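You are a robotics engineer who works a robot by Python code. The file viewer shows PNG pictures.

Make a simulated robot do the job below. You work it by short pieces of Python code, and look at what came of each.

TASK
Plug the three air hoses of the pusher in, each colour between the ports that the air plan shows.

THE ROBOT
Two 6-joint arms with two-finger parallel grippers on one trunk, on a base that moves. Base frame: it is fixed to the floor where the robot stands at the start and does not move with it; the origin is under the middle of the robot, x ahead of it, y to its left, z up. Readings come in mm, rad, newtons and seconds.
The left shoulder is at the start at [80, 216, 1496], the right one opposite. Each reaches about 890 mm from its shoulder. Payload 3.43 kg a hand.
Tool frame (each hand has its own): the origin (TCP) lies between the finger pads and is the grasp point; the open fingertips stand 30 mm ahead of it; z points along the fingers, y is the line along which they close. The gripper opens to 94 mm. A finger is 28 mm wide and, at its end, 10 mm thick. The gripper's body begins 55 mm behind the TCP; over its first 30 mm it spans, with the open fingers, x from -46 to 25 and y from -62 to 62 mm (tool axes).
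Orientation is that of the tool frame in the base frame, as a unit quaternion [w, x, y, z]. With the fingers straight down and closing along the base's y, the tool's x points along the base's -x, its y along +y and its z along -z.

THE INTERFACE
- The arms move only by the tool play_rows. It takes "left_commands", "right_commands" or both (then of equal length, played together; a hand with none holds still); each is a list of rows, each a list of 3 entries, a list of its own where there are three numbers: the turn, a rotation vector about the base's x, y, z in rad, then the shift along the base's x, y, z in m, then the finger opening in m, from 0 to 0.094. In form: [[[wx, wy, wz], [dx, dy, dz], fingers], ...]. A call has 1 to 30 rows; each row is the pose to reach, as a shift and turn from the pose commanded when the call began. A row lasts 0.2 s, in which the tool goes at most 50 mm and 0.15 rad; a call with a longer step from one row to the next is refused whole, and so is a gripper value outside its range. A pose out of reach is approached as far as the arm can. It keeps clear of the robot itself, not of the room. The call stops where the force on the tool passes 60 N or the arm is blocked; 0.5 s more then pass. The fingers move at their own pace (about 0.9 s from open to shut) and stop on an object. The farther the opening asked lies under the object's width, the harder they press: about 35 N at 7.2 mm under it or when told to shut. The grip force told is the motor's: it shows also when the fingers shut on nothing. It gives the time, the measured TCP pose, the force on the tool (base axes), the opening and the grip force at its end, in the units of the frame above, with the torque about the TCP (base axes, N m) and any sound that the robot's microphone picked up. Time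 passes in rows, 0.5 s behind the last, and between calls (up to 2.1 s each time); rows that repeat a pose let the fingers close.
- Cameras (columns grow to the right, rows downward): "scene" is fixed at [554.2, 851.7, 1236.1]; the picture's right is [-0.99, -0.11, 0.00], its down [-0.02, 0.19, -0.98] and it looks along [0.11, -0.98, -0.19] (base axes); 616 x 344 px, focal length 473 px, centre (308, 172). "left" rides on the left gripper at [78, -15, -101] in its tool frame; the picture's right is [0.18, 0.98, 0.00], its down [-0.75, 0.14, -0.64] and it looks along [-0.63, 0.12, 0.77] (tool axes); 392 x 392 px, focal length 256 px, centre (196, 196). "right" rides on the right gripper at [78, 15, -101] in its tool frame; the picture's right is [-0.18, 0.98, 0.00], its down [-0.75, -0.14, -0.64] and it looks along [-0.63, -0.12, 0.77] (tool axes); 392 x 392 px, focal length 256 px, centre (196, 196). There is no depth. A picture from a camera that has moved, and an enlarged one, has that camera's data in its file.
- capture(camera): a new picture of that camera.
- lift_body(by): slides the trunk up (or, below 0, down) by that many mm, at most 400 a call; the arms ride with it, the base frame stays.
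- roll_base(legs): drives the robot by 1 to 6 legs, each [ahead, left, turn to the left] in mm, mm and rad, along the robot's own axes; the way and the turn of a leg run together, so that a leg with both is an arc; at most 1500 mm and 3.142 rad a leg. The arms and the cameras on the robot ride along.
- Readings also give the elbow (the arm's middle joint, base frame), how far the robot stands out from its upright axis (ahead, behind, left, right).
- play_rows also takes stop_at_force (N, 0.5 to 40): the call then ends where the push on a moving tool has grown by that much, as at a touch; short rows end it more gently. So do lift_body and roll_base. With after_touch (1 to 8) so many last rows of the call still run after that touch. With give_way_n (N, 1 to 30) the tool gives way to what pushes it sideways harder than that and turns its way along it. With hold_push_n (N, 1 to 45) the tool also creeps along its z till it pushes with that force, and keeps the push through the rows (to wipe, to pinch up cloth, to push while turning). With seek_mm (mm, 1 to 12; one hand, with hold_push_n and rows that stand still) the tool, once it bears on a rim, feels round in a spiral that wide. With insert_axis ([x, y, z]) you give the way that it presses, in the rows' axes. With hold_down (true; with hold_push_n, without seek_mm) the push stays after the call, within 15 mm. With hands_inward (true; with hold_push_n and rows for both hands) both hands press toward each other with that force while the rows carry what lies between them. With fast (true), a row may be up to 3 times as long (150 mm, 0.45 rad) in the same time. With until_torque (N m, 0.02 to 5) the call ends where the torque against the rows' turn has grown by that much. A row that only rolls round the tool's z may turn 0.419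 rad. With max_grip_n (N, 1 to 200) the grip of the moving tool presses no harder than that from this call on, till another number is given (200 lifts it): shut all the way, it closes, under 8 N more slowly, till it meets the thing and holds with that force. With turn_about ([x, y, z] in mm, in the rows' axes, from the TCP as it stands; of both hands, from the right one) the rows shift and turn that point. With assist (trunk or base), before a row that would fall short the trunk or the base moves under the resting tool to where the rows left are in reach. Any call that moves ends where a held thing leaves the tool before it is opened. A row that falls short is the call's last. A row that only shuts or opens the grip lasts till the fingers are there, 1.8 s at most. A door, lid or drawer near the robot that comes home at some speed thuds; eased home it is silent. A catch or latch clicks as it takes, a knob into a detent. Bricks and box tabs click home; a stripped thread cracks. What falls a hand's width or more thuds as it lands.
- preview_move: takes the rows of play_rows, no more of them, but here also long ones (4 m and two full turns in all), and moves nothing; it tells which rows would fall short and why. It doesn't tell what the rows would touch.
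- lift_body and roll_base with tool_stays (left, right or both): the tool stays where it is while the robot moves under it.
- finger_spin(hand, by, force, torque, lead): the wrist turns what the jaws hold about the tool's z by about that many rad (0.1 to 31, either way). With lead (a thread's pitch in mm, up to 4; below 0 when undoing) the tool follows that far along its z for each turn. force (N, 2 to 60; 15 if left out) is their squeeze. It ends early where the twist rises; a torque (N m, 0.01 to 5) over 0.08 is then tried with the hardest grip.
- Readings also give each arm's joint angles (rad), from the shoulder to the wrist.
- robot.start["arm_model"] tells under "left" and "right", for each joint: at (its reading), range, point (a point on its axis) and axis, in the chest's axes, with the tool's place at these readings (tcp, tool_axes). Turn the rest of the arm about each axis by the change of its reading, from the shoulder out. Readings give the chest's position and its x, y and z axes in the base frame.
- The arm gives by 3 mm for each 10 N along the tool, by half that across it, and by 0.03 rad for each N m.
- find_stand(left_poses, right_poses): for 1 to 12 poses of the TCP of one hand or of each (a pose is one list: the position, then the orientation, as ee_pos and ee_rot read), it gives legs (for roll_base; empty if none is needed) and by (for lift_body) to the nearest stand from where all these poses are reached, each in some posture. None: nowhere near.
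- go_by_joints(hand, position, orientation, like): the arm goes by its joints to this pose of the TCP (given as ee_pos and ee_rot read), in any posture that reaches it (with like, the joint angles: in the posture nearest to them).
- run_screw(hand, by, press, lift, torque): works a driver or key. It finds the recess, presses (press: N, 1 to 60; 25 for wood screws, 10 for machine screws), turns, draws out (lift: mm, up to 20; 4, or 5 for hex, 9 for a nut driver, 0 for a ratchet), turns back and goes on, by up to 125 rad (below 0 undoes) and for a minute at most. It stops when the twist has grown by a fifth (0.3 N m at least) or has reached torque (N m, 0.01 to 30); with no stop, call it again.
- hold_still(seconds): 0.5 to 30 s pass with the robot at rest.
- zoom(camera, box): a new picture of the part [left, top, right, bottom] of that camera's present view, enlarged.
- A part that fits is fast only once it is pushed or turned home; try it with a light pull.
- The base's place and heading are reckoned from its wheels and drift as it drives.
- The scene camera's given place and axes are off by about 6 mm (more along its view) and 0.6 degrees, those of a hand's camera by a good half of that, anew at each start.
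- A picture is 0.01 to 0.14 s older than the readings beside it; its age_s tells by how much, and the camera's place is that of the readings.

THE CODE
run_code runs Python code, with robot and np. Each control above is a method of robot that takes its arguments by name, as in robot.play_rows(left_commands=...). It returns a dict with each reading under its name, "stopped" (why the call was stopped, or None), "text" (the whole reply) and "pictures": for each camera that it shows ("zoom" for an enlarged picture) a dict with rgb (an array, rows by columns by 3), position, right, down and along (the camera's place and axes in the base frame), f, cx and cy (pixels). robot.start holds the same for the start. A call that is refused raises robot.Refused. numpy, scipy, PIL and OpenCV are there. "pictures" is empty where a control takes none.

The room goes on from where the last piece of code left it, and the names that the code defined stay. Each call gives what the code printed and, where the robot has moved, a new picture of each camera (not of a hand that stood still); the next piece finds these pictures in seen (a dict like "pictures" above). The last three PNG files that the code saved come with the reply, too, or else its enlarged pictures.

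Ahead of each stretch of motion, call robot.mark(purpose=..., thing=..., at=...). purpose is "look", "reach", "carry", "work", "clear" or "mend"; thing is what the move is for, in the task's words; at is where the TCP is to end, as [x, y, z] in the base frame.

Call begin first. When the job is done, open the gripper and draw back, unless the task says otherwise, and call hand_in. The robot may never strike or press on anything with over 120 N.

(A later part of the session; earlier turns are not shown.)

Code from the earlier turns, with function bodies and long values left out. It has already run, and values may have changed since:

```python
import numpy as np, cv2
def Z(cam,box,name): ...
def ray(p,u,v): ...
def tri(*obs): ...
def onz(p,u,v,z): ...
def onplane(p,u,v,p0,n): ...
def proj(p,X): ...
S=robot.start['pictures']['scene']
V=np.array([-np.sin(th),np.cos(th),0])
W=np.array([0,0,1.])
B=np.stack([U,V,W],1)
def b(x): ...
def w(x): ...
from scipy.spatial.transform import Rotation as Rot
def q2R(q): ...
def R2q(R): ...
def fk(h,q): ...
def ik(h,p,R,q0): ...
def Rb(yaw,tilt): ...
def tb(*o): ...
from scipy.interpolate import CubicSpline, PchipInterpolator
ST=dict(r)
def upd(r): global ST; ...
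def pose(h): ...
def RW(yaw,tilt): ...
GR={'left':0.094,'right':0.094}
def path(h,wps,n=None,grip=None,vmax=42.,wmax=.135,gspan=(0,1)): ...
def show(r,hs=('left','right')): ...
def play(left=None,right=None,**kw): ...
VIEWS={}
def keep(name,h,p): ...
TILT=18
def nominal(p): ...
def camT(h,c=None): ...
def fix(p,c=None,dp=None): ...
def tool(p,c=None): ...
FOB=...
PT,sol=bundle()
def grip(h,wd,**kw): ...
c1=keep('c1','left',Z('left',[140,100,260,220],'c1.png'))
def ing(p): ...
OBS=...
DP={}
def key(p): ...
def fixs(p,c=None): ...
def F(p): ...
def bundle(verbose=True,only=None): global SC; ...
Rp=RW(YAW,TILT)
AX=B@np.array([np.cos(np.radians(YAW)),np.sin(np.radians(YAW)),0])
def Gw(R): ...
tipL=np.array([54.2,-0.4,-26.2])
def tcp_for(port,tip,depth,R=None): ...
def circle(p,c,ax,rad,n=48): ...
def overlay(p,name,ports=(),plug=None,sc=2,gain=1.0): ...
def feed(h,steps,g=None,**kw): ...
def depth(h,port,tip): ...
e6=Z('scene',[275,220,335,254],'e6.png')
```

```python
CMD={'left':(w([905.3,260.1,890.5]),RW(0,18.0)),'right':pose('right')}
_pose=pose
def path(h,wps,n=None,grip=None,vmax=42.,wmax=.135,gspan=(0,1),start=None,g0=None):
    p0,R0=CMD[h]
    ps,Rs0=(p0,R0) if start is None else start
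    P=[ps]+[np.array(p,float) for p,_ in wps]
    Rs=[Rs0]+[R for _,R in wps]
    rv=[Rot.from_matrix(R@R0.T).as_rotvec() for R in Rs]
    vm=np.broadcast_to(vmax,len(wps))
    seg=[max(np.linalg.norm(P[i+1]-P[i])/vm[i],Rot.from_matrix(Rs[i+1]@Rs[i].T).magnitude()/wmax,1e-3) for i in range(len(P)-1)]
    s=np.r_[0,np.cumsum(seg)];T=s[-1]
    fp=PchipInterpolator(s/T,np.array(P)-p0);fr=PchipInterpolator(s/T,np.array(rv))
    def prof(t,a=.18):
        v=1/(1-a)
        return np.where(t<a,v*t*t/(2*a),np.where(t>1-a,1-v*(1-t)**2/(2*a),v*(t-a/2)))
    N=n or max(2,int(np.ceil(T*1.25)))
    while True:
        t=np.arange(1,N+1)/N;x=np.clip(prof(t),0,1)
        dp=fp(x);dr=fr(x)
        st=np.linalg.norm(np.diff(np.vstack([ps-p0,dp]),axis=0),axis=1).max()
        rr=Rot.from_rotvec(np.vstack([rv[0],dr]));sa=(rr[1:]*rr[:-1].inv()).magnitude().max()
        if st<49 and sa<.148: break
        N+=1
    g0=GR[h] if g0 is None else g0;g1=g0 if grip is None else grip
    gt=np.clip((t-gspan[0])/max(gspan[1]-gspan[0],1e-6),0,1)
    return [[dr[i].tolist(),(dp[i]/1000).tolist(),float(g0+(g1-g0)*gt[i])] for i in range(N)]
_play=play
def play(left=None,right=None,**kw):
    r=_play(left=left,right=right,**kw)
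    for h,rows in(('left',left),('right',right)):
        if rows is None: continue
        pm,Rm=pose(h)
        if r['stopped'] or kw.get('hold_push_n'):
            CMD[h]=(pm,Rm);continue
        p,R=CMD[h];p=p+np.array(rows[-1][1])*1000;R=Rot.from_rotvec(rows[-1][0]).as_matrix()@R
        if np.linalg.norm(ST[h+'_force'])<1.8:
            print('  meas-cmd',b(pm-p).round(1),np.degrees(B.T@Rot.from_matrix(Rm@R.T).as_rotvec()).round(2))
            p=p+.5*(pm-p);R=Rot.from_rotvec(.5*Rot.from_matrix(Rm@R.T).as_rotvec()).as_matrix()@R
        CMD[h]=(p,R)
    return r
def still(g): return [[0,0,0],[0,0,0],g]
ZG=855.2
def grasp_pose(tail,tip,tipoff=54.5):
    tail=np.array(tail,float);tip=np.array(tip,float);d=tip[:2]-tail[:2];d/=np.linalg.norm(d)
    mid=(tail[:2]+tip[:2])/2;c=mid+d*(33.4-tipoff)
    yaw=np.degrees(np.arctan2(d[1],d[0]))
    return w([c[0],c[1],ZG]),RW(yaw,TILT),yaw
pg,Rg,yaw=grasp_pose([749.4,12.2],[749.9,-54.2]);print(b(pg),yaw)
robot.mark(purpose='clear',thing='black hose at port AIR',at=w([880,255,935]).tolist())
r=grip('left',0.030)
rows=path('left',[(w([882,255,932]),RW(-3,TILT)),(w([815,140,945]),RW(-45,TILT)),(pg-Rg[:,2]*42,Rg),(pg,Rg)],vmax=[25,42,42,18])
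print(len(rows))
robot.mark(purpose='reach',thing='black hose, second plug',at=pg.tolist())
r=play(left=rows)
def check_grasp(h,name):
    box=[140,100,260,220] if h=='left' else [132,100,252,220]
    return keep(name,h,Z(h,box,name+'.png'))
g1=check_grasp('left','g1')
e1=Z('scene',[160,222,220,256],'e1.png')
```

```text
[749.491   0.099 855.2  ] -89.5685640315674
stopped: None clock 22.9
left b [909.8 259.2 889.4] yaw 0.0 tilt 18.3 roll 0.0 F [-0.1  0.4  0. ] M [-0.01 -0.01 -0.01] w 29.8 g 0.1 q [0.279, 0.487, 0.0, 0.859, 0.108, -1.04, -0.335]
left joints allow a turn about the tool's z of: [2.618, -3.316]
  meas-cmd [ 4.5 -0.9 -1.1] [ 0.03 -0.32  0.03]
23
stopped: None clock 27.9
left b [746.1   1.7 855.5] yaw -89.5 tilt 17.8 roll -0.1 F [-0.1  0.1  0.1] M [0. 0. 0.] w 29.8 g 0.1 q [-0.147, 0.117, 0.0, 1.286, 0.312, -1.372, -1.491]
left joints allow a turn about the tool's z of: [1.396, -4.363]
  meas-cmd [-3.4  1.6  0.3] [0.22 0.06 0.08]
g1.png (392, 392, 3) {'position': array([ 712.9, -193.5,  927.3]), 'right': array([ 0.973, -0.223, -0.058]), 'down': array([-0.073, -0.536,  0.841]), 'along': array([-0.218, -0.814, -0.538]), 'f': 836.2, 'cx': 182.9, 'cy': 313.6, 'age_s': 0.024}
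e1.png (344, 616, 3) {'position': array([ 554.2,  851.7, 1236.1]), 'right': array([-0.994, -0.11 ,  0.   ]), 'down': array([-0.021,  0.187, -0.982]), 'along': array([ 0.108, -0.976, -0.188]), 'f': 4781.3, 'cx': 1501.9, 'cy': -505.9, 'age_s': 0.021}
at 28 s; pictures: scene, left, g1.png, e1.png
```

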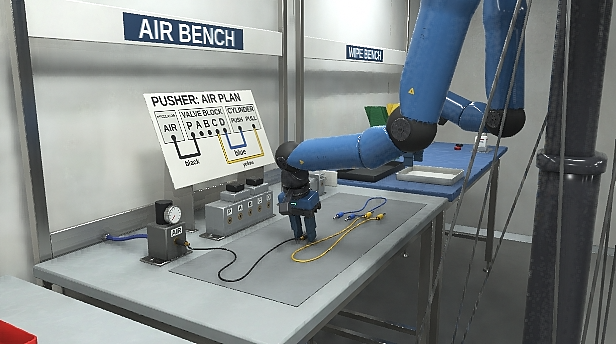

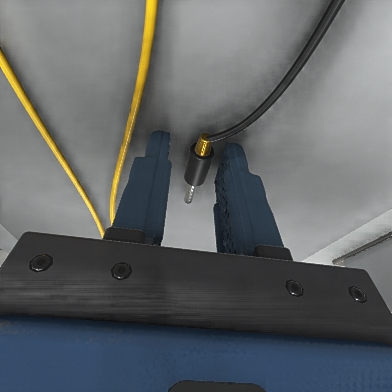

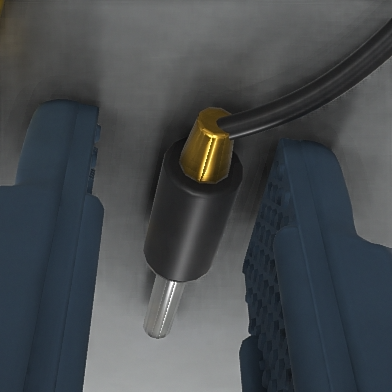

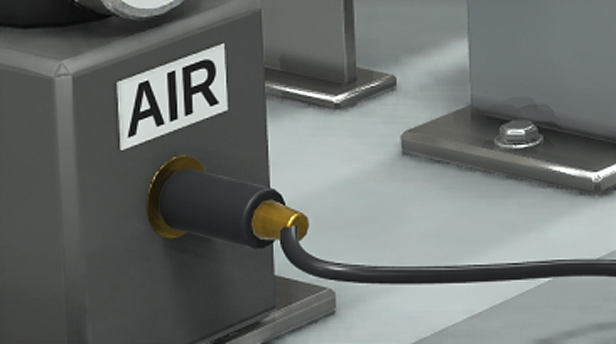

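```python
for dz in (-25.9,-26.6):
  g=ing(g1)
  for n,(u,v) in dict(tail=(214,121),tip=(155,336)).items(): print(dz,n,onz(g,u,v,dz))
g=ing(c1)
for n,(u,v) in dict(tail=(210,110),tip=(149,330)).items(): print('first',n,onz(g,u,v,-25.9))
```

```text
-25.9 tail [-11.7     2.474 -25.9  ]
-25.9 tip [ 56.378   3.337 -25.9  ]
-26.6 tail [-11.016   2.595 -26.6  ]
-26.6 tip [ 57.559   3.464 -26.6  ]
first tail [-13.843   1.386 -25.9  ]
first tip [ 54.137   1.644 -25.9  ]
at 28 s; pictures: none, as the robot has not moved
```

```python
def close_on(h,fwd,left,up):
    g=Gw(pose(h)[1]);s=(g@np.array([fwd,left,up])/1000).tolist()
    return play(**{h:[[[0,0,0],s,0.018],[[0,0,0],s,0.0]]})
r=close_on('left',1.5,2.5,-0.8)
def hold_pic(h,name):
    return keep(name,h,Z(h,[155,115,235,215] if h=='left' else [157,115,237,215],name+'.png'))
h1=hold_pic('left','h1')
```

```text
stopped: None clock 28.7
left b [749.8  -0.  855.5] yaw -89.5 tilt 17.7 roll 0.1 F [0.4 0.4 0.2] M [ 0.02 -0.02 -0.02] w 12.7 g 34.9 q [-0.15, 0.126, 0.0, 1.276, 0.312, -1.367, -1.487]
left joints allow a turn about the tool's z of: [1.396, -4.363]
  meas-cmd [-0.5  0.6  1. ] [ 0.14 -0.13  0.07]
h1.png (392, 392, 3) {'position': array([ 714.9, -195.5,  926.9]), 'right': array([ 0.974, -0.221, -0.056]), 'down': array([-0.073, -0.537,  0.84 ]), 'along': array([-0.216, -0.814, -0.539]), 'f': 1003.5, 'cx': 199.9, 'cy': 317.5, 'age_s': 0.039}
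at 29 s; pictures: scene, left, h1.png
```

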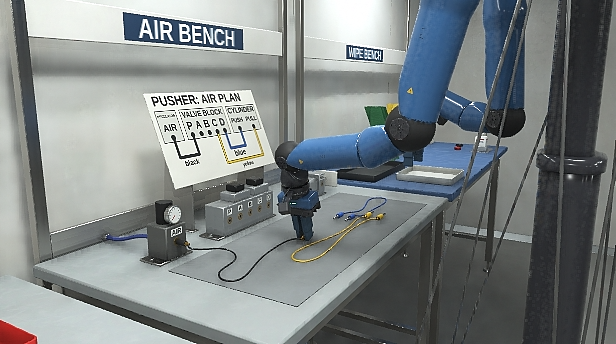

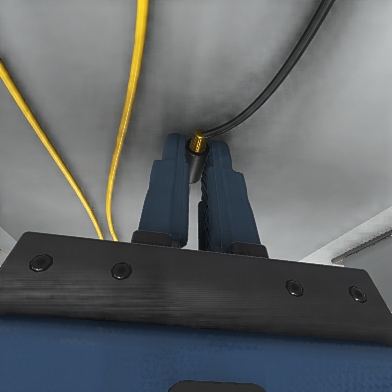

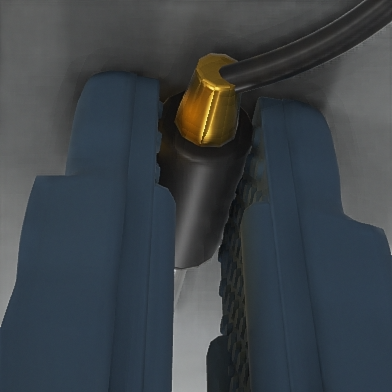

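```python
tipL=np.array([54.3,-0.4,-26.6])
robot.mark(purpose='carry',thing='black hose to port P',at=tcp_for('P',tipL,-7).tolist())
rows=path('left',[(w([753,8,890]),RW(-80,TILT)),(w([795,50,905]),RW(-35,TILT)),(tcp_for('P',tipL,-28),Rp),(tcp_for('P',tipL,-7),Rp)],vmax=[30,42,42,16])
print(len(rows))
r=play(left=rows)
print(depth('left','P',tipL))
def port_check(h,port,tip,others=()):
    hp=keep('pc_'+port,h,Z(h,[120,130,240,250] if h=='left' else [152,130,272,250],'tmp.png'))
    c=proj(fixs(S),PT[port]);sp=Z('scene',[int(c[0]-22),int(c[1]-17),int(c[0]+38),int(c[1]+17)],'tmp.png');sp['hand']='scene'
    overlay(hp,'o1.png',[port,*others],(h,tip),gain=1.3);overlay(sp,'o2.png',[port,*others],(h,tip),gain=1.4)
    import os;os.remove('tmp.png')
    return hp,sp
hp,sp=port_check('left','P',tipL,['A'])
```

```text
19
stopped: None clock 33.0
left b [872.8  68.6 889.9] yaw -0.0 tilt 17.9 roll -0.4 F [-0.3 -0.7 -1.1] M [-0.01  0.02  0.01] w 12.7 g 35.1 q [-0.113, 0.283, 0.0, 1.178, -0.026, -1.145, 0.103]
left joints allow a turn about the tool's z of: [2.967, -2.793]
  meas-cmd [-0.4 -0.9 -0.8] [-0.4   0.05 -0.23]
[-7.4 -1.3 -0.9]
tmp.png (392, 392, 3) {'position': array([ 726.9, -252.5,  962.8]), 'right': array([ 0.231,  0.971, -0.063]), 'down': array([ 0.532, -0.072,  0.844]), 'along': array([ 0.815, -0.228, -0.533]), 'f': 836.2, 'cx': 248.3, 'cy': 215.6, 'age_s': 0.015}
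tmp.png (344, 616, 3) {'position': array([ 554.2,  851.7, 1236.1]), 'right': array([-0.994, -0.11 ,  0.   ]), 'down': array([-0.021,  0.187, -0.982]), 'along': array([ 0.108, -0.976, -0.188]), 'f': 4781.3, 'cx': 1026.4, 'cy': -313.6, 'age_s': 0.044}
at 33 s; pictures: scene, left, o1.png, o2.png
```

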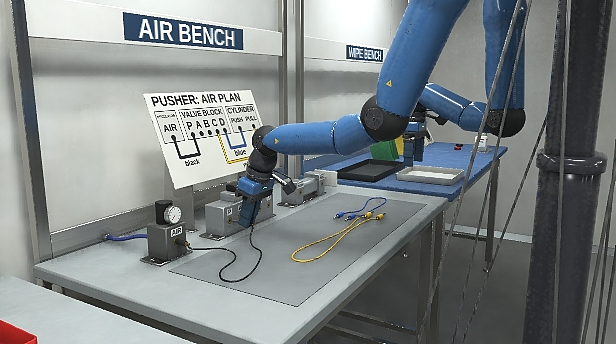

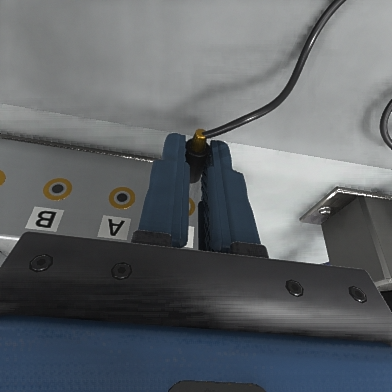

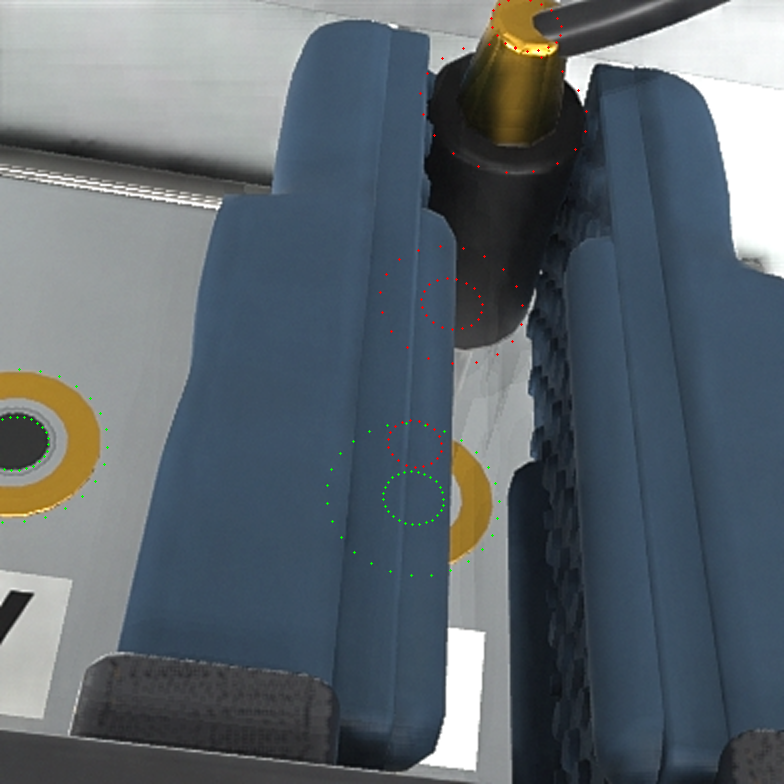

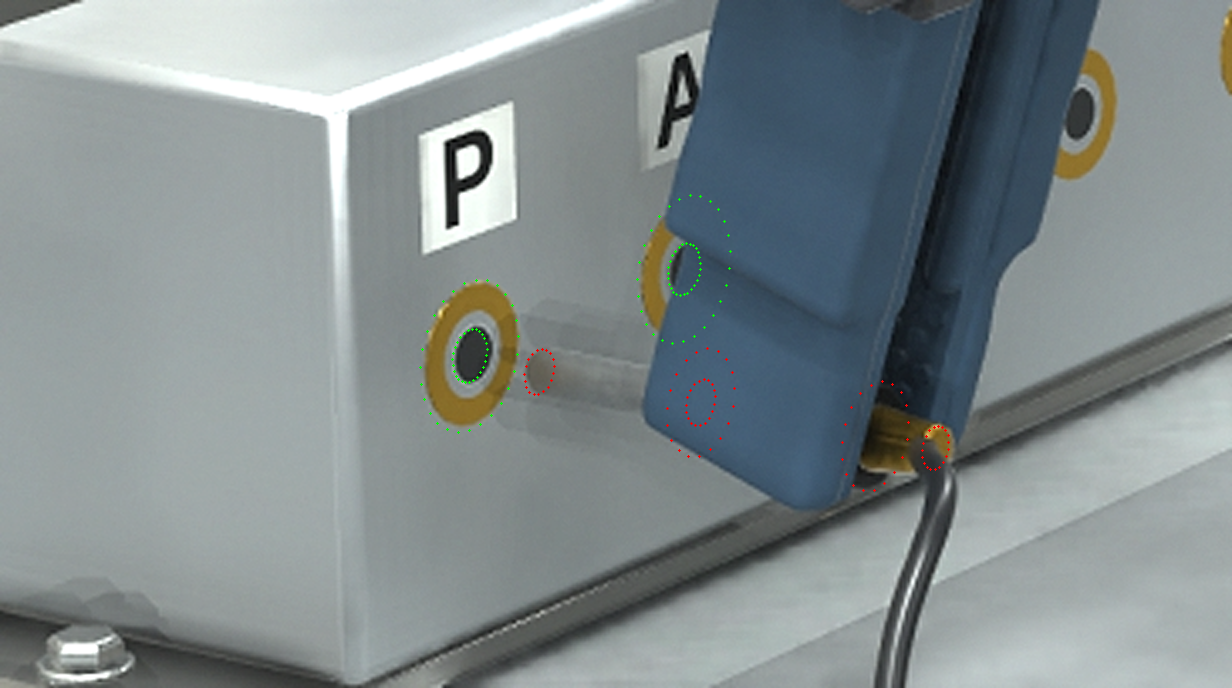

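```python
def press(h,port,tip,dv,dz,thing,end=34.5):
    d0=depth(h,port,tip)[0];off=V*dv+W*dz
    robot.mark(purpose='work',thing=thing,at=tcp_for(port,tip,29.3).tolist())
    ds=[d0+2.5,-2,1,5,9.5,14,18.5,22,25,28,30.5,32.5,end]
    r=feed(h,[off*(.7 if i==0 else 1)+AX*(d-d0) for i,d in enumerate(ds)],stop_at_force=28)
    print('depth',depth(h,port,tip));return r
r=press('left','P',tipL,1.1,0.5,'black hose into port P')
h2=hold_pic('left','h2')
```

```text
stopped: None clock 35.9
left b [910.1  70.7 891. ] yaw -0.1 tilt 17.4 roll -0.3 F [-8.   0.7  1.7] M [0.   0.17 0.02] w 12.7 g 35.1 q [-0.103, 0.421, 0.0, 0.969, -0.023, -1.086, 0.093]
left joints allow a turn about the tool's z of: [2.967, -2.793]
depth [29.6  0.7 -0.3]
h2.png (392, 392, 3) {'position': array([ 761.9, -268.2,  963.5]), 'right': array([ 0.23 ,  0.971, -0.062]), 'down': array([ 0.54 , -0.074,  0.839]), 'along': array([ 0.81 , -0.227, -0.541]), 'f': 1003.5, 'cx': 199.9, 'cy': 317.5, 'age_s': 0.042}
at 36 s; pictures: scene, left, h2.png
```

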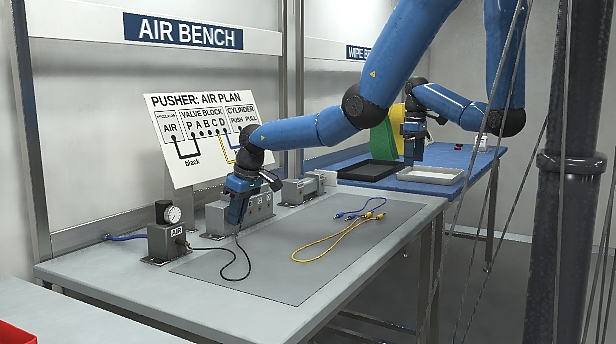

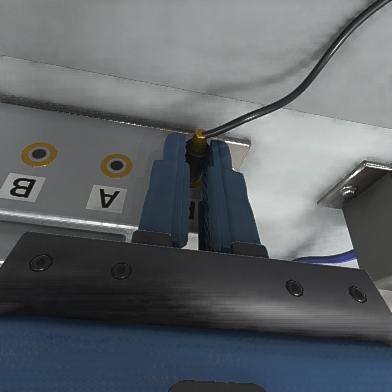

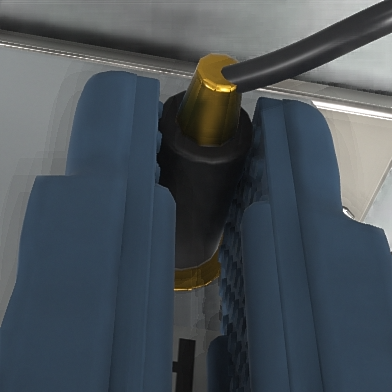

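```python
r=feed('left',[AX*d for d in (1.5,3,4.5,5.5,5.5)],stop_at_force=20)
print(depth('left','P',tipL))
h3=hold_pic('left','h3')
```

```text
stopped: None clock 37.0
left b [912.3  69.4 892.2] yaw -0.0 tilt 17.2 roll -0.4 F [-16.   -0.3   4.4] M [0.02 0.15 0.04] w 12.7 g 34.6 q [-0.103, 0.44, 0.0, 0.939, -0.023, -1.079, 0.094]
left joints allow a turn about the tool's z of: [2.967, -2.793]
heard: snap
[31.7 -0.5  0.8]
h3.png (392, 392, 3) {'position': array([ 764.8, -269.6,  964.4]), 'right': array([ 0.229,  0.972, -0.059]), 'down': array([ 0.543, -0.077,  0.836]), 'along': array([ 0.808, -0.224, -0.545]), 'f': 1003.5, 'cx': 199.9, 'cy': 317.5, 'age_s': 0.023}
at 37 s; pictures: scene, h3.png
```

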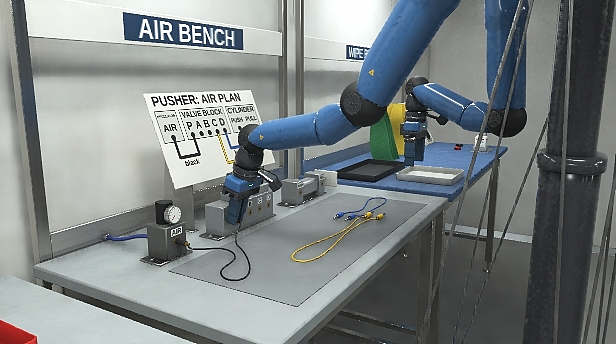

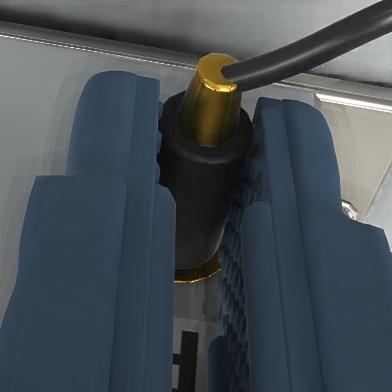

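```python
r=feed('left',[AX*d for d in (-4,-8,-11,-13,-13.5,-13.5,-13.5)])
print(depth('left','P',tipL))
h4=hold_pic('left','h4')
```

```text
stopped: None clock 38.5
left b [911.5  69.1 891.5] yaw -0.0 tilt 18.4 roll -0.4 F [ 7.9  0.9 -1.6] M [ 0.01 -0.06  0.09] w 12.7 g 34.9 q [-0.105, 0.405, 0.0, 0.995, -0.024, -1.077, 0.096]
left joints allow a turn about the tool's z of: [2.967, -2.793]
[31.5 -0.8  1.2]
h4.png (392, 392, 3) {'position': array([ 761.5, -267.5,  962.2]), 'right': array([ 0.23 ,  0.971, -0.064]), 'down': array([ 0.528, -0.069,  0.846]), 'along': array([ 0.817, -0.229, -0.529]), 'f': 1003.5, 'cx': 199.9, 'cy': 317.5, 'age_s': 0.02}
at 39 s; pictures: scene, right, h4.png
```

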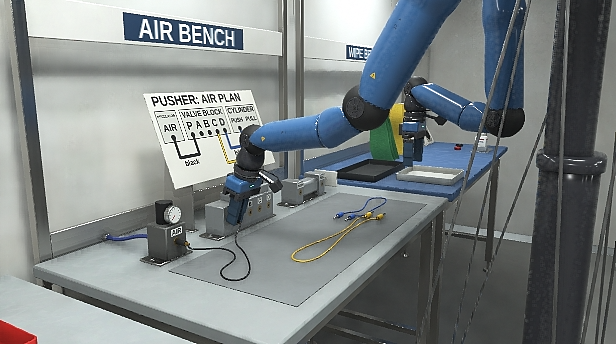

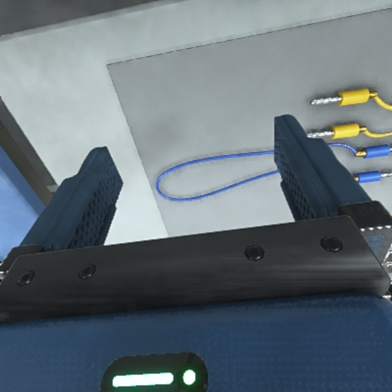

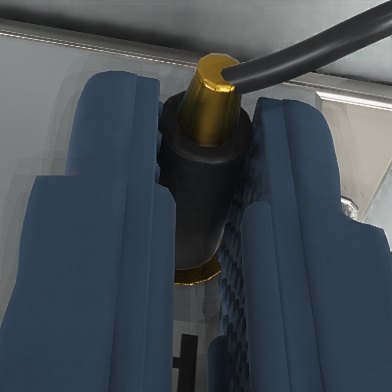

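```python
for n,(u,v) in dict(far_tail=(168,156),far_tip=(78,203),near_tail=(270,172),near_tip=(180,220),yn_tail=(447,204),yn_tip=(529,161),yf_tail=(346,188),yf_tip=(428,143)).items():
    print(n,b(onz(F(VIEWS['z5']),u,v,828.8)).round(1))
for n,(u,v) in dict(near_tail=(248,272),far_br=(254,368),far_bf=(346,355),yn_tip=(75,69),yf_tip=(57,198)).items():
    print('a3',n,b(onz(F(VIEWS['a3']),u,v,828.8)).round(1))
ft=b(onz(F(VIEWS['z5']),168,156,828.8));fp_=b(onz(F(VIEWS['z5']),78,203,828.8))
pg,Rg,yaw=grasp_pose(ft,fp_);print(b(pg),yaw)
robot.mark(purpose='clear',thing='black hose at port P',at=w([810,110,965]).tolist())
r=grip('left',0.030)
CMD['right']=pose('right')
lrows=path('left',[(w([884,70,932]),RW(-3,TILT)),(w([810,110,965]),RW(-55,TILT))],vmax=[25,35])
rrows=path('right',[(pg-Rg[:,2]*50,Rg)],grip=.030)
print(len(lrows),len(rrows))
print(robot.preview_move(right_commands=rrows)['text'])
robot.mark(purpose='reach',thing='blue hose, far plug',at=pg.tolist())
r=play(left=lrows,right=rrows)
R2=keep('R2','right',seen['right']);L4=keep('L4','left',seen['left'])
```

```text
far_tail [ 758.6 -256.8  828.8]
far_tip [ 760.  -189.5  828.8]
near_tail [ 719.  -257.   828.8]
near_tip [ 721.4 -189.6  828.8]
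yn_tail [ 650.8 -252.7  828.8]
yn_tip [ 645.7 -316.3  828.8]
yf_tail [ 688.2 -252.6  828.8]
yf_tip [ 685.4 -319.5  828.8]
a3 near_tail [ 721.6 -256.8  828.8]
a3 far_br [ 760.9 -246.3  828.8]
a3 far_bf [ 760.5 -217.4  828.8]
a3 yn_tip [ 647.  -317.5  828.8]
a3 yf_tip [ 685.5 -318.2  828.8]
[ 758.865 -244.236  855.2  ] 88.8395759206468
stopped: None clock 40.1
left b [912.   69.1 891.1] yaw -0.0 tilt 18.3 roll -0.4 F [-0.6 -1.2 -1.3] M [-0.    0.01  0.03] w 29.9 g 0.0 q [-0.103, 0.414, 0.0, 0.979, -0.024, -1.072, 0.096]
left joints allow a turn about the tool's z of: [2.967, -2.793]
14 15
every row is in reach
stopped: None clock 43.5
left b [810.6 110.  966.1] yaw -54.9 tilt 18.2 roll -0.1 F [-0.2  1.  -0.3] M [ 0.   -0.03 -0.01] w 29.9 g 0.1 q [0.103, 0.159, 0.0, 1.581, 0.278, -1.588, -1.051]
right b [ 760.7 -258.9  904.1] yaw 88.9 tilt 17.8 roll 0.0 F [ 0.8  0.1 -0.2] M [ 0.01 -0.02  0.04] w 30.0 g 0.1 q [0.026, 0.098, 0.0, 1.466, 0.309, -1.562, -1.566]
left joints allow a turn about the tool's z of: [1.92, -4.014]
right joints allow a turn about the tool's z of: [4.538, -1.396]
  meas-cmd [ 0.6 -0.   1.1] [-0.17 -0.03  0.15]
  meas-cmd [2.1 0.8 1.3] [-0.19  0.05  0.02]
at 44 s; pictures: scene, right, left
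```

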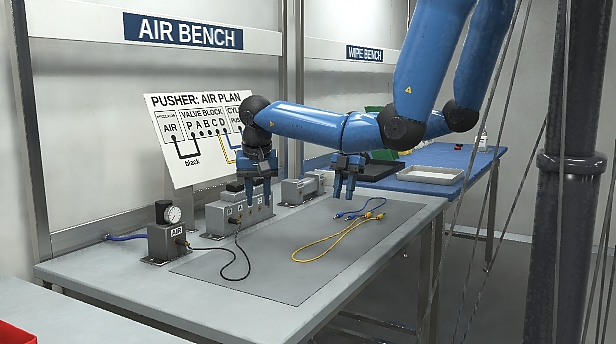

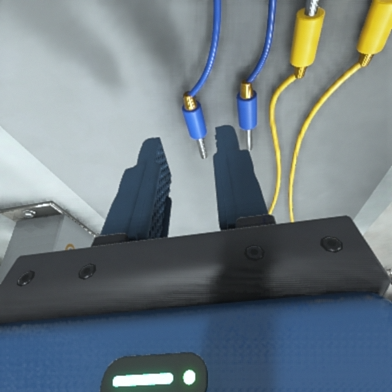

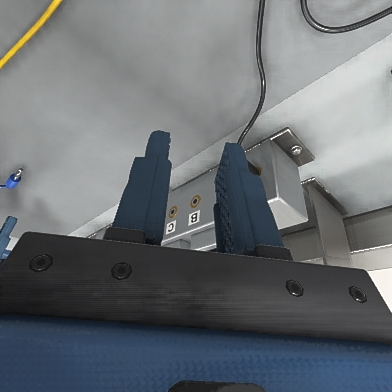

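```python
i1=keep('i1','right',Z('right',[172,75,267,170],'i1.png'))
i2=keep('i2','right',Z('right',[130,110,260,240],'i2.png'))
i3=keep('i3','right',Z('right',[285,0,392,107],'i3.png'))
```

```text
i1.png (392, 392, 3) {'position': array([ 538.9, -628.5,  975.4]), 'right': array([-0.822,  0.567,  0.058]), 'down': array([0.347, 0.417, 0.84 ]), 'along': array([ 0.452,  0.711, -0.539]), 'f': 1056.3, 'cx': 99.0, 'cy': 499.3, 'age_s': 0.039}
i2.png (392, 392, 3) {'position': array([ 538.9, -628.5,  975.4]), 'right': array([-0.822,  0.567,  0.058]), 'down': array([0.347, 0.417, 0.84 ]), 'along': array([ 0.452,  0.711, -0.539]), 'f': 771.9, 'cx': 199.0, 'cy': 259.3, 'age_s': 0.039}
i3.png (392, 392, 3) {'position': array([ 538.9, -628.5,  975.4]), 'right': array([-0.822,  0.567,  0.058]), 'down': array([0.347, 0.417, 0.84 ]), 'along': array([ 0.452,  0.711, -0.539]), 'f': 937.8, 'cx': -326.1, 'cy': 718.1, 'age_s': 0.039}
at 44 s; pictures: i1.png, i2.png, i3.png
```

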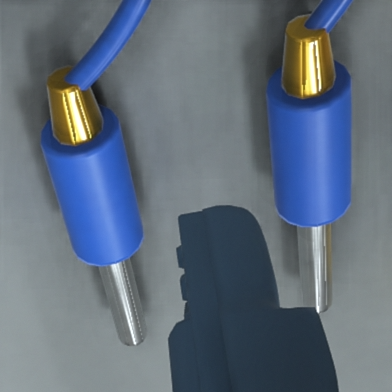

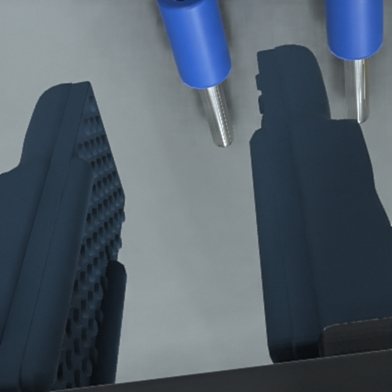

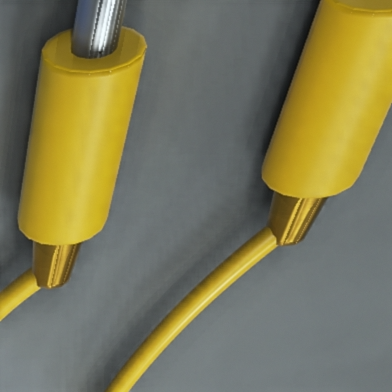

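```python
j1=Z('scene',[165,226,215,254],'j1.png');j2=Z('scene',[212,207,262,235],'j2.png')
i4=keep('i4','right',Z('right',[0,190,100,290],'i4.png'))
```

```text
j1.png (344, 616, 3) {'position': array([ 554.2,  851.7, 1236.1]), 'right': array([-0.994, -0.11 ,  0.   ]), 'down': array([-0.021,  0.187, -0.982]), 'along': array([ 0.108, -0.976, -0.188]), 'f': 5805.8, 'cx': 1757.7, 'cy': -663.4, 'age_s': 0.041}
j2.png (344, 616, 3) {'position': array([ 554.2,  851.7, 1236.1]), 'right': array([-0.994, -0.11 ,  0.   ]), 'down': array([-0.021,  0.187, -0.982]), 'along': array([ 0.108, -0.976, -0.188]), 'f': 5805.8, 'cx': 1180.3, 'cy': -430.0, 'age_s': 0.041}
i4.png (392, 392, 3) {'position': array([ 538.9, -628.5,  975.4]), 'right': array([-0.822,  0.567,  0.058]), 'down': array([0.347, 0.417, 0.84 ]), 'along': array([ 0.452,  0.711, -0.539]), 'f': 1003.5, 'cx': 768.3, 'cy': 23.5, 'age_s': 0.039}
at 44 s; pictures: j1.png, j2.png, i4.png
```

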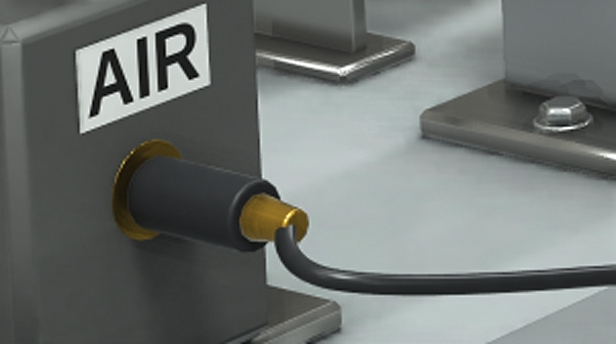

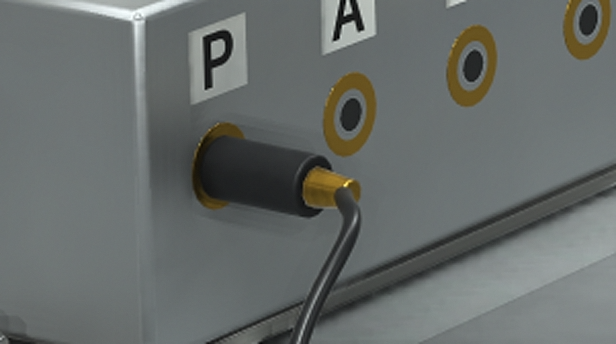

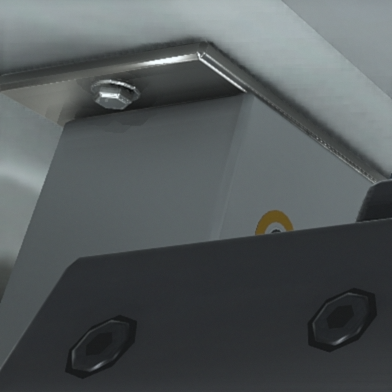

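```python
OBS+=[('i1','lf_tail',65,77),('i1','lf_tip',132,343),('i1','ln_tail',307,25),('i1','ln_tip',318,311),
      ('z5','lf_tip',78,203),('z5','ln_tip',180,220),('a3','ln_tail',248,272),('z5','lf_tail',168,156),('z5','ln_tail',270,172),
      ('i3','yf_tail',52,283),('i3','yn_tail',284,240),('i4','D',275,234)]
FOB+=[('i2',1,-15,89,82),('i2',-1,-15,125,197),('i2',1,15,257,52)]
PT['AIR']=PT['AIR']
airfix=PT['AIR'].copy()
sol=bundle(only=['lf_tail','lf_tip','ln_tail','ln_tip','yf_tail','yn_tail','C','D','PUSH','PULL'])
print(DP[key(R2)])
```

```text
cal {'left': array([-1.085, -0.234,  0.073, -0.003,  0.001, -0.   ]), 'right': array([-0.458,  2.313, -1.92 ,  0.004, -0.005,  0.003])} scene [-17.783   7.102  -1.72    0.007   0.005   0.011] finger [13.716 29.527  0.933] face 934.7406439209307 normal yaw 0.4154261052248622 rms 0.4321583016907599
C [935.2 -65.8 864.5]
D [ 935.5 -110.9  864.4]
PULL [ 938.6 -446.1  864.4]
PUSH [ 937.5 -296.5  864.5]
lf_tail [ 759.8 -257.2  829.9]
lf_tip [ 760.7 -189.9  829.8]
ln_tail [ 721.2 -257.5  830. ]
ln_tip [ 721.4 -189.7  829.8]
yf_tail [ 688.2 -252.3  830.2]
yn_tail [ 649.9 -251.2  830.5]
[('b1', 'bn_tip', [1.9, -0.1]), ('z5', 'ln_tail', [-2.3, -0.7])]
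[ 0.025 -0.248 -0.204  0.    -0.001 -0.001]
at 44 s; pictures: none, as the robot has not moved
```

```python
pg,Rg,yaw=grasp_pose(b(PT['lf_tail']),b(PT['lf_tip']));pg[2]=855.7;print(b(pg),yaw)
robot.mark(purpose='reach',thing='blue hose, far plug',at=pg.tolist())
r=play(right=path('right',[(pg,Rg)],vmax=16))
g2=check_grasp('right','g2')
g=ing(g2);print([proj(g,[x,0,-26.3]).round(0) for x in(-13,54)])
```

```text
[ 759.993 -244.653  855.7  ] 89.30392160758382
stopped: None clock 44.8
right b [ 758.6 -245.1  855. ] yaw 89.4 tilt 18.0 roll -0.0 F [0.1 0.9 0.4] M [0.01 0.06 0.01] w 30.0 g 0.0 q [-0.007, 0.12, 0.0, 1.281, 0.319, -1.396, -1.592]
right joints allow a turn about the tool's z of: [4.538, -1.396]
  meas-cmd [-1.4 -0.4 -0.7] [-0.03 -0.01  0.12]
g2.png (392, 392, 3) {'position': array([ 542.3, -615.5,  926.7]), 'right': array([-0.827,  0.56 ,  0.054]), 'down': array([0.338, 0.417, 0.844]), 'along': array([ 0.45 ,  0.716, -0.534]), 'f': 836.2, 'cx': 209.1, 'cy': 313.6, 'age_s': 0.02}
[array([169.,  91.]), array([234., 310.])]
at 45 s; pictures: scene, right, g2.png
```

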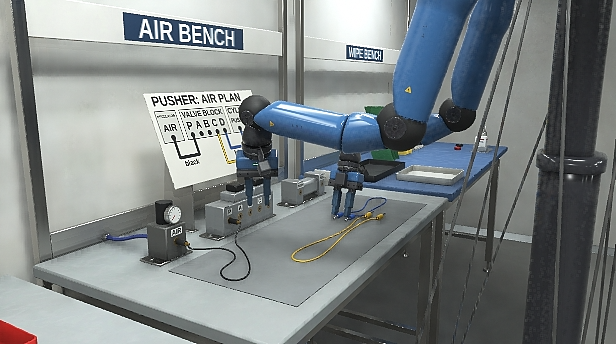

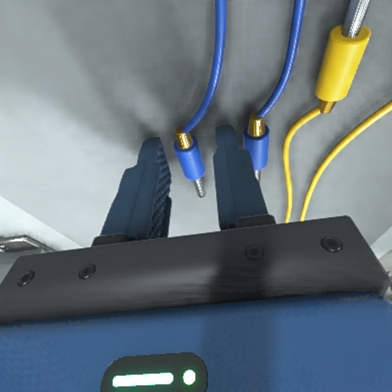

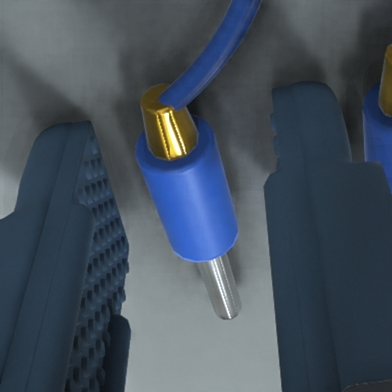

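```python
t1=onz(g,160,97,-26.3);t2=onz(g,231,316,-26.3);print(t1,t2)
r=close_on('right',float((t1[0]+t2[0])/2-20.8),float((t1[1]+t2[1])/2),-0.7)
h5=hold_pic('right','h5')
gg=ing(h5);print([proj(gg,[x,0,-26.3]).round(0) for x in(-13,54)])
k1=Z('scene',[318,195,378,229],'k1.png')
```

```text
[-12.104  -1.743 -26.3  ] [ 56.37   -1.008 -26.3  ]
stopped: None clock 45.6
right b [ 759.9 -242.9  855.9] yaw 89.4 tilt 18.0 roll -0.0 F [-0.3 -0.3  0.6] M [ 0.04  0.04 -0.01] w 12.7 g 34.8 q [-0.012, 0.126, 0.0, 1.274, 0.319, -1.395, -1.588]
right joints allow a turn about the tool's z of: [4.538, -1.396]
  meas-cmd [-0.8  0.6  1.3] [-0.01 -0.01  0.06]
h5.png (392, 392, 3) {'position': array([ 544.2, -615.2,  925.9]), 'right': array([-0.827,  0.559,  0.056]), 'down': array([0.339, 0.417, 0.843]), 'along': array([ 0.448,  0.717, -0.535]), 'f': 1003.5, 'cx': 192.1, 'cy': 317.5, 'age_s': 0.035}
[array([145.,  50.]), array([222., 313.])]
k1.png (344, 616, 3) {'position': array([ 554.2,  851.7, 1236.1]), 'right': array([-0.994, -0.11 ,  0.   ]), 'down': array([-0.021,  0.187, -0.982]), 'along': array([ 0.108, -0.976, -0.188]), 'f': 4781.3, 'cx': -96.7, 'cy': -232.7, 'age_s': 0.037}
at 46 s; pictures: scene, right, h5.png, k1.png
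```

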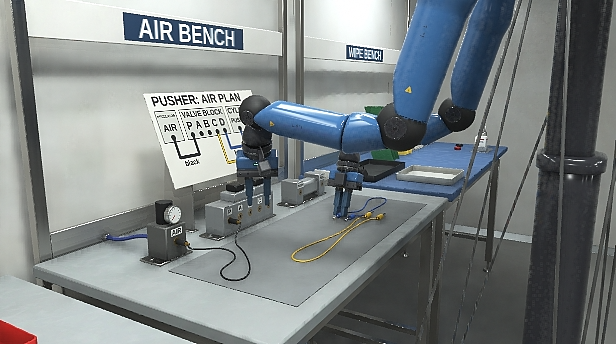

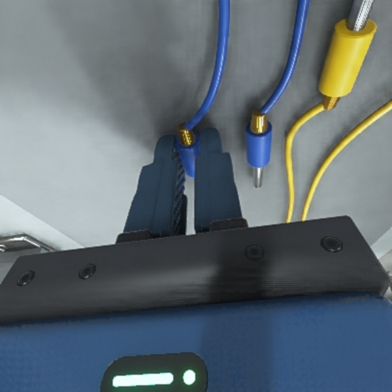

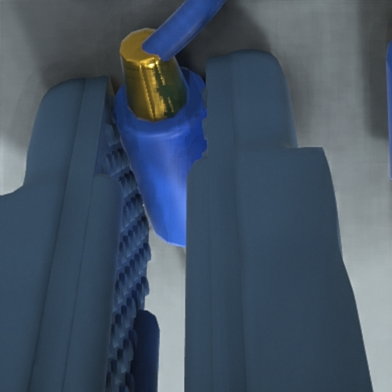

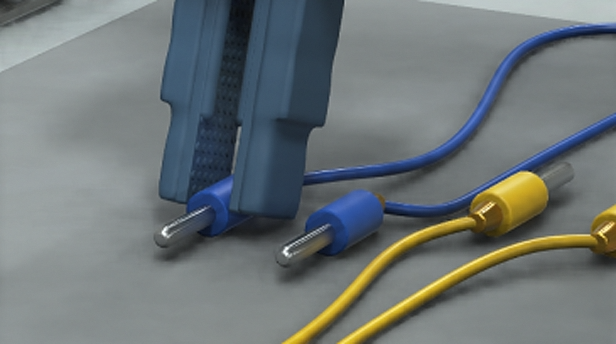

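```python
tipR=np.array([54.0,-0.2,-26.4])
YAW=0.3;Rp=RW(YAW,TILT);AX=B@np.array([np.cos(np.radians(YAW)),np.sin(np.radians(YAW)),0])
robot.mark(purpose='carry',thing='blue hose to port PUSH',at=tcp_for('PUSH',tipR,-9).tolist())
rows=path('right',[(w([763,-250,890]),RW(80,TILT)),(w([800,-280,903]),RW(35,TILT)),(tcp_for('PUSH',tipR,-28),Rp),(tcp_for('PUSH',tipR,-9),Rp)],vmax=[30,42,42,16])
print(len(rows))
r=play(right=rows)
print(depth('right','PUSH',tipR))
hp,sp=port_check('right','PUSH',tipR,['PULL'])
```

```text
19
stopped: None clock 49.9
right b [ 876.  -298.5  889.7] yaw 0.3 tilt 17.8 roll 0.0 F [-0.3  0.1 -0.4] M [ 0.    0.   -0.01] w 12.7 g 34.9 q [-0.026, 0.265, 0.0, 1.201, -0.012, -1.154, 0.04]
right joints allow a turn about the tool's z of: [2.967, -2.967]
  meas-cmd [ 1.4 -1.8 -1.2] [ 0.01  0.15 -0.02]
[-7.6 -1.9 -1.4]
tmp.png (392, 392, 3) {'position': array([ 595.3, -566.4,  959.4]), 'right': array([0.547, 0.835, 0.057]), 'down': array([ 0.422, -0.334,  0.843]), 'along': array([ 0.723, -0.438, -0.535]), 'f': 836.2, 'cx': 143.7, 'cy': 215.6, 'age_s': 0.043}
tmp.png (344, 616, 3) {'position': array([ 554.2,  851.7, 1236.1]), 'right': array([-0.994, -0.11 ,  0.   ]), 'down': array([-0.021,  0.187, -0.982]), 'along': array([ 0.108, -0.976, -0.188]), 'f': 4781.3, 'cx': 308.0, 'cy': -30.4, 'age_s': 0.045}
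at 50 s; pictures: scene, right, o1.png, o2.png
```

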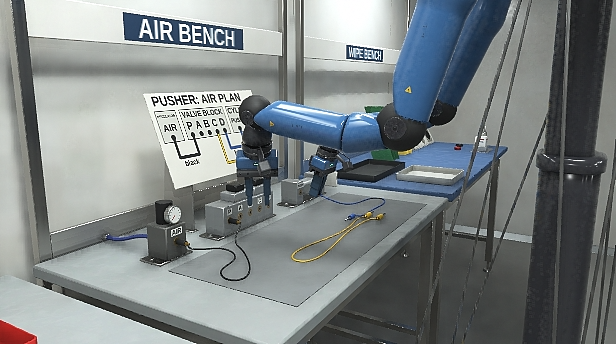

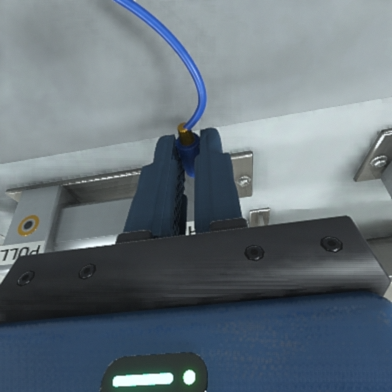

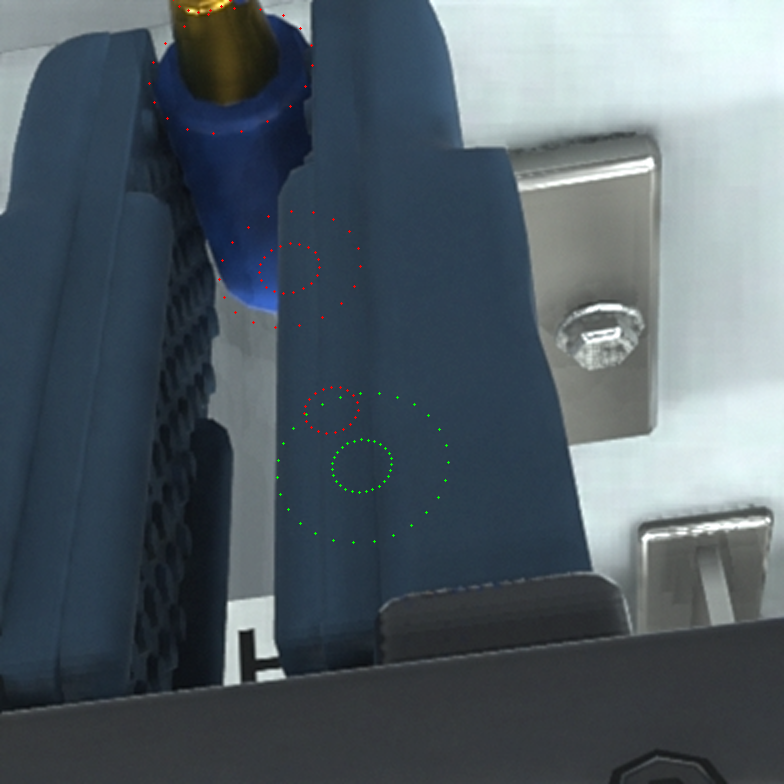

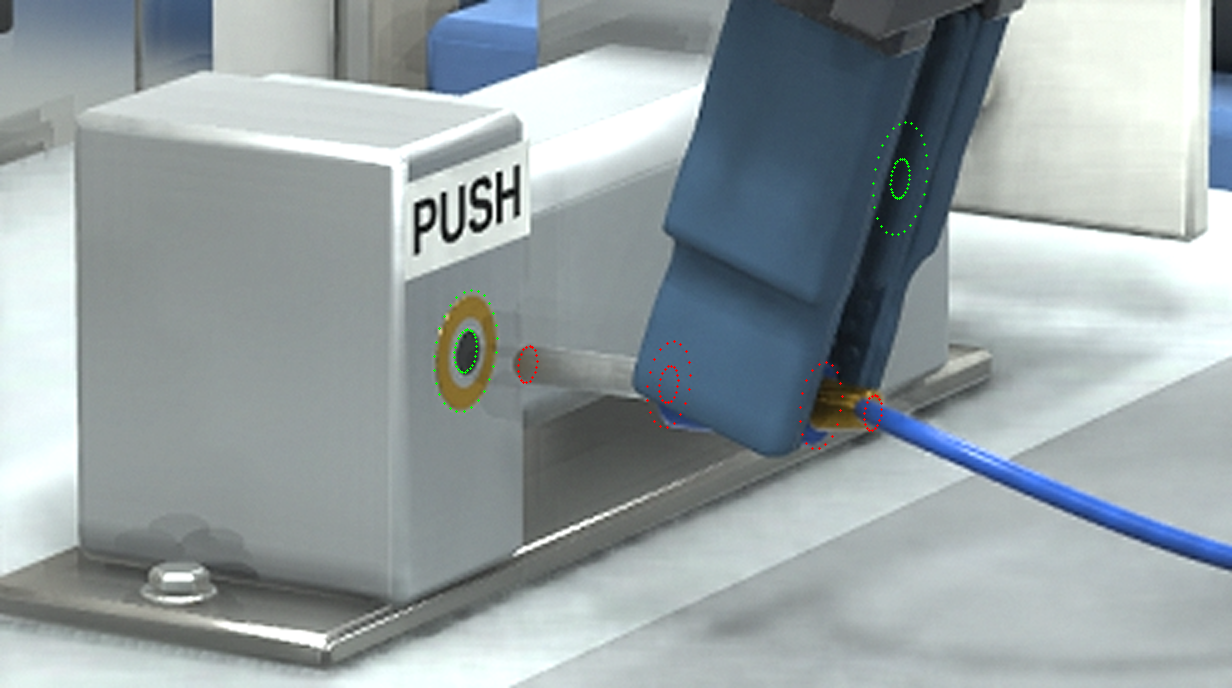

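```python
VIEWS['spPUSH']=sp
m1=keep('m1','right',Z('right',[0,175,80,255],'m1.png'))
m2=Z('scene',[300,165,350,193],'m2.png')
m3=keep('m3','right',Z('right',[322,120,392,190],'m3.png'))
```

```text
m1.png (392, 392, 3) {'position': array([ 595.3, -566.4,  959.4]), 'right': array([0.547, 0.835, 0.057]), 'down': array([ 0.422, -0.334,  0.843]), 'along': array([ 0.723, -0.438, -0.535]), 'f': 1254.3, 'cx': 960.4, 'cy': 102.9, 'age_s': 0.043}
m2.png (344, 616, 3) {'position': array([ 554.2,  851.7, 1236.1]), 'right': array([-0.994, -0.11 ,  0.   ]), 'down': array([-0.021,  0.187, -0.982]), 'along': array([ 0.108, -0.976, -0.188]), 'f': 5805.8, 'cx': 99.1, 'cy': 86.0, 'age_s': 0.045}
m3.png (392, 392, 3) {'position': array([ 595.3, -566.4,  959.4]), 'right': array([0.547, 0.835, 0.057]), 'down': array([ 0.422, -0.334,  0.843]), 'along': array([ 0.723, -0.438, -0.535]), 'f': 1433.5, 'cx': -705.6, 'cy': 425.6, 'age_s': 0.043}
at 50 s; pictures: m1.png, m2.png, m3.png
```

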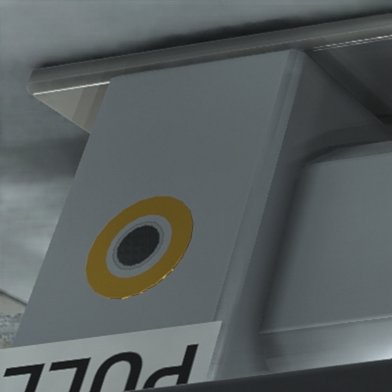

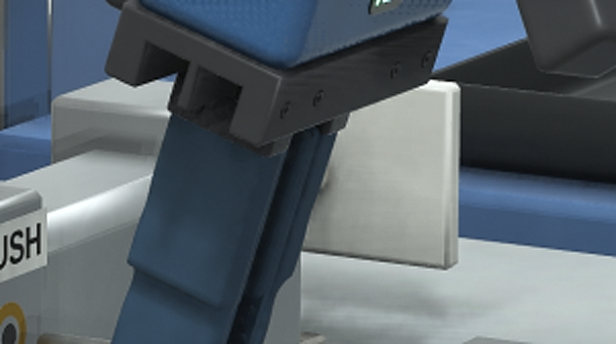

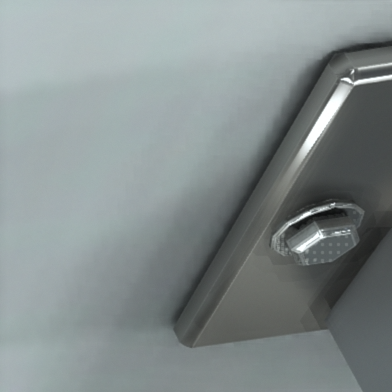

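```python
OBS+=[('m1','PULL',138,246),('pc_PUSH','cylplate',326,78),('spPUSH','cylplate',163.5,321),('pc_PUSH','cylbolt',300,174),('spPUSH','cylbolt',89,285),
      ('m3','valplate2',350,76),('i4','valplate2',203,52),('m3','valbolt2',328,243),('i4','valbolt2',115,101),('a2','valbolt2',27,123),('spPUSH','PUSH',233,175.5),
      ('m1','cylplate2',33,88),('spPUSH','cylplate2',494,177)]
PT['cylplate']=w([937,-256,826]);PT['cylbolt']=w([965,-266,833]);PT['cylplate2']=w([938,-486,826])
sol=bundle(only=['cylplate','cylplate2','cylbolt','valplate2','valplate','valbolt2','P','C','D','PUSH','PULL'])
print(DP[key(hp)]);print(depth('right','PUSH',tipR))
```

```text
cal {'left': array([-1.13 , -0.206,  0.132, -0.003,  0.001,  0.   ]), 'right': array([-0.432,  2.408, -2.166,  0.004, -0.004,  0.003])} scene [-17.37    7.412  -2.265   0.006   0.004   0.011] finger [13.718 29.576  0.935] face 934.7924853687031 normal yaw 0.35751175162616355 rms 0.41484596057345635
C [935.2 -65.9 864.3]
D [ 935.5 -111.   864.3]
P [934.3  69.4 864.3]
PULL [ 938.  -446.7  864.1]
PUSH [ 937.2 -296.4  864.4]
cylbolt [ 972.4 -264.1  830.1]
cylplate [ 938.9 -256.3  824.6]
cylplate2 [ 940.2 -483.2  824.7]
valbolt2 [ 968.9 -147.4  832.4]
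valplate [935.  114.2 825.9]
valplate2 [ 937.3 -154.9  826.2]
[('b1', 'bn_tip', [1.9, -0.2]), ('z5', 'ln_tail', [-2.4, -0.6])]
[ 0.041 -0.003  0.272 -0.    -0.     0.   ]
[-7.3 -1.9 -1.2]
at 50 s; pictures: none, as the robot has not moved
```

```python
def press(h,port,tip,dv,dz,thing,end=40):
    d0=depth(h,port,tip)[0];off=V*dv+W*dz
    robot.mark(purpose='work',thing=thing,at=tcp_for(port,tip,30).tolist())
    ds=[d0+2.5,-2,1,5,9.5,14,18.5,23,27,30.5,33.5,36,38,end,end]
    r=feed(h,[off*(.8 if i==0 else 1)+AX*(d-d0) for i,d in enumerate(ds)],stop_at_force=28)
    print('depth',depth(h,port,tip));return r
r=press('right','PUSH',tipR,1.8,1.1,'blue hose into port PUSH')
h6=hold_pic('right','h6')
k1=Z('scene',[278,175,338,209],'k1.png')
```

```text
stopped: None clock 53.0
right b [ 913.2 -295.8  892.5] yaw 0.3 tilt 17.2 roll -0.2 F [-15.1  -2.1   2.3] M [-0.05  0.16 -0.03] w 12.7 g 34.7 q [-0.031, 0.414, 0.0, 0.983, -0.017, -1.1, 0.049]
right joints allow a turn about the tool's z of: [2.967, -2.967]
heard: snap
depth [29.6  0.6  0.9]
h6.png (392, 392, 3) {'position': array([ 632.4, -579.5,  964. ]), 'right': array([0.55 , 0.834, 0.052]), 'down': array([ 0.434, -0.338,  0.835]), 'along': array([ 0.714, -0.437, -0.548]), 'f': 1003.5, 'cx': 192.1, 'cy': 317.5, 'age_s': 0.02}
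k1.png (344, 616, 3) {'position': array([ 554.2,  851.7, 1236.1]), 'right': array([-0.994, -0.11 ,  0.   ]), 'down': array([-0.021,  0.187, -0.982]), 'along': array([ 0.108, -0.976, -0.188]), 'f': 4781.3, 'cx': 308.0, 'cy': -30.4, 'age_s': 0.022}
at 53 s; pictures: scene, right, h6.png, k1.png
```

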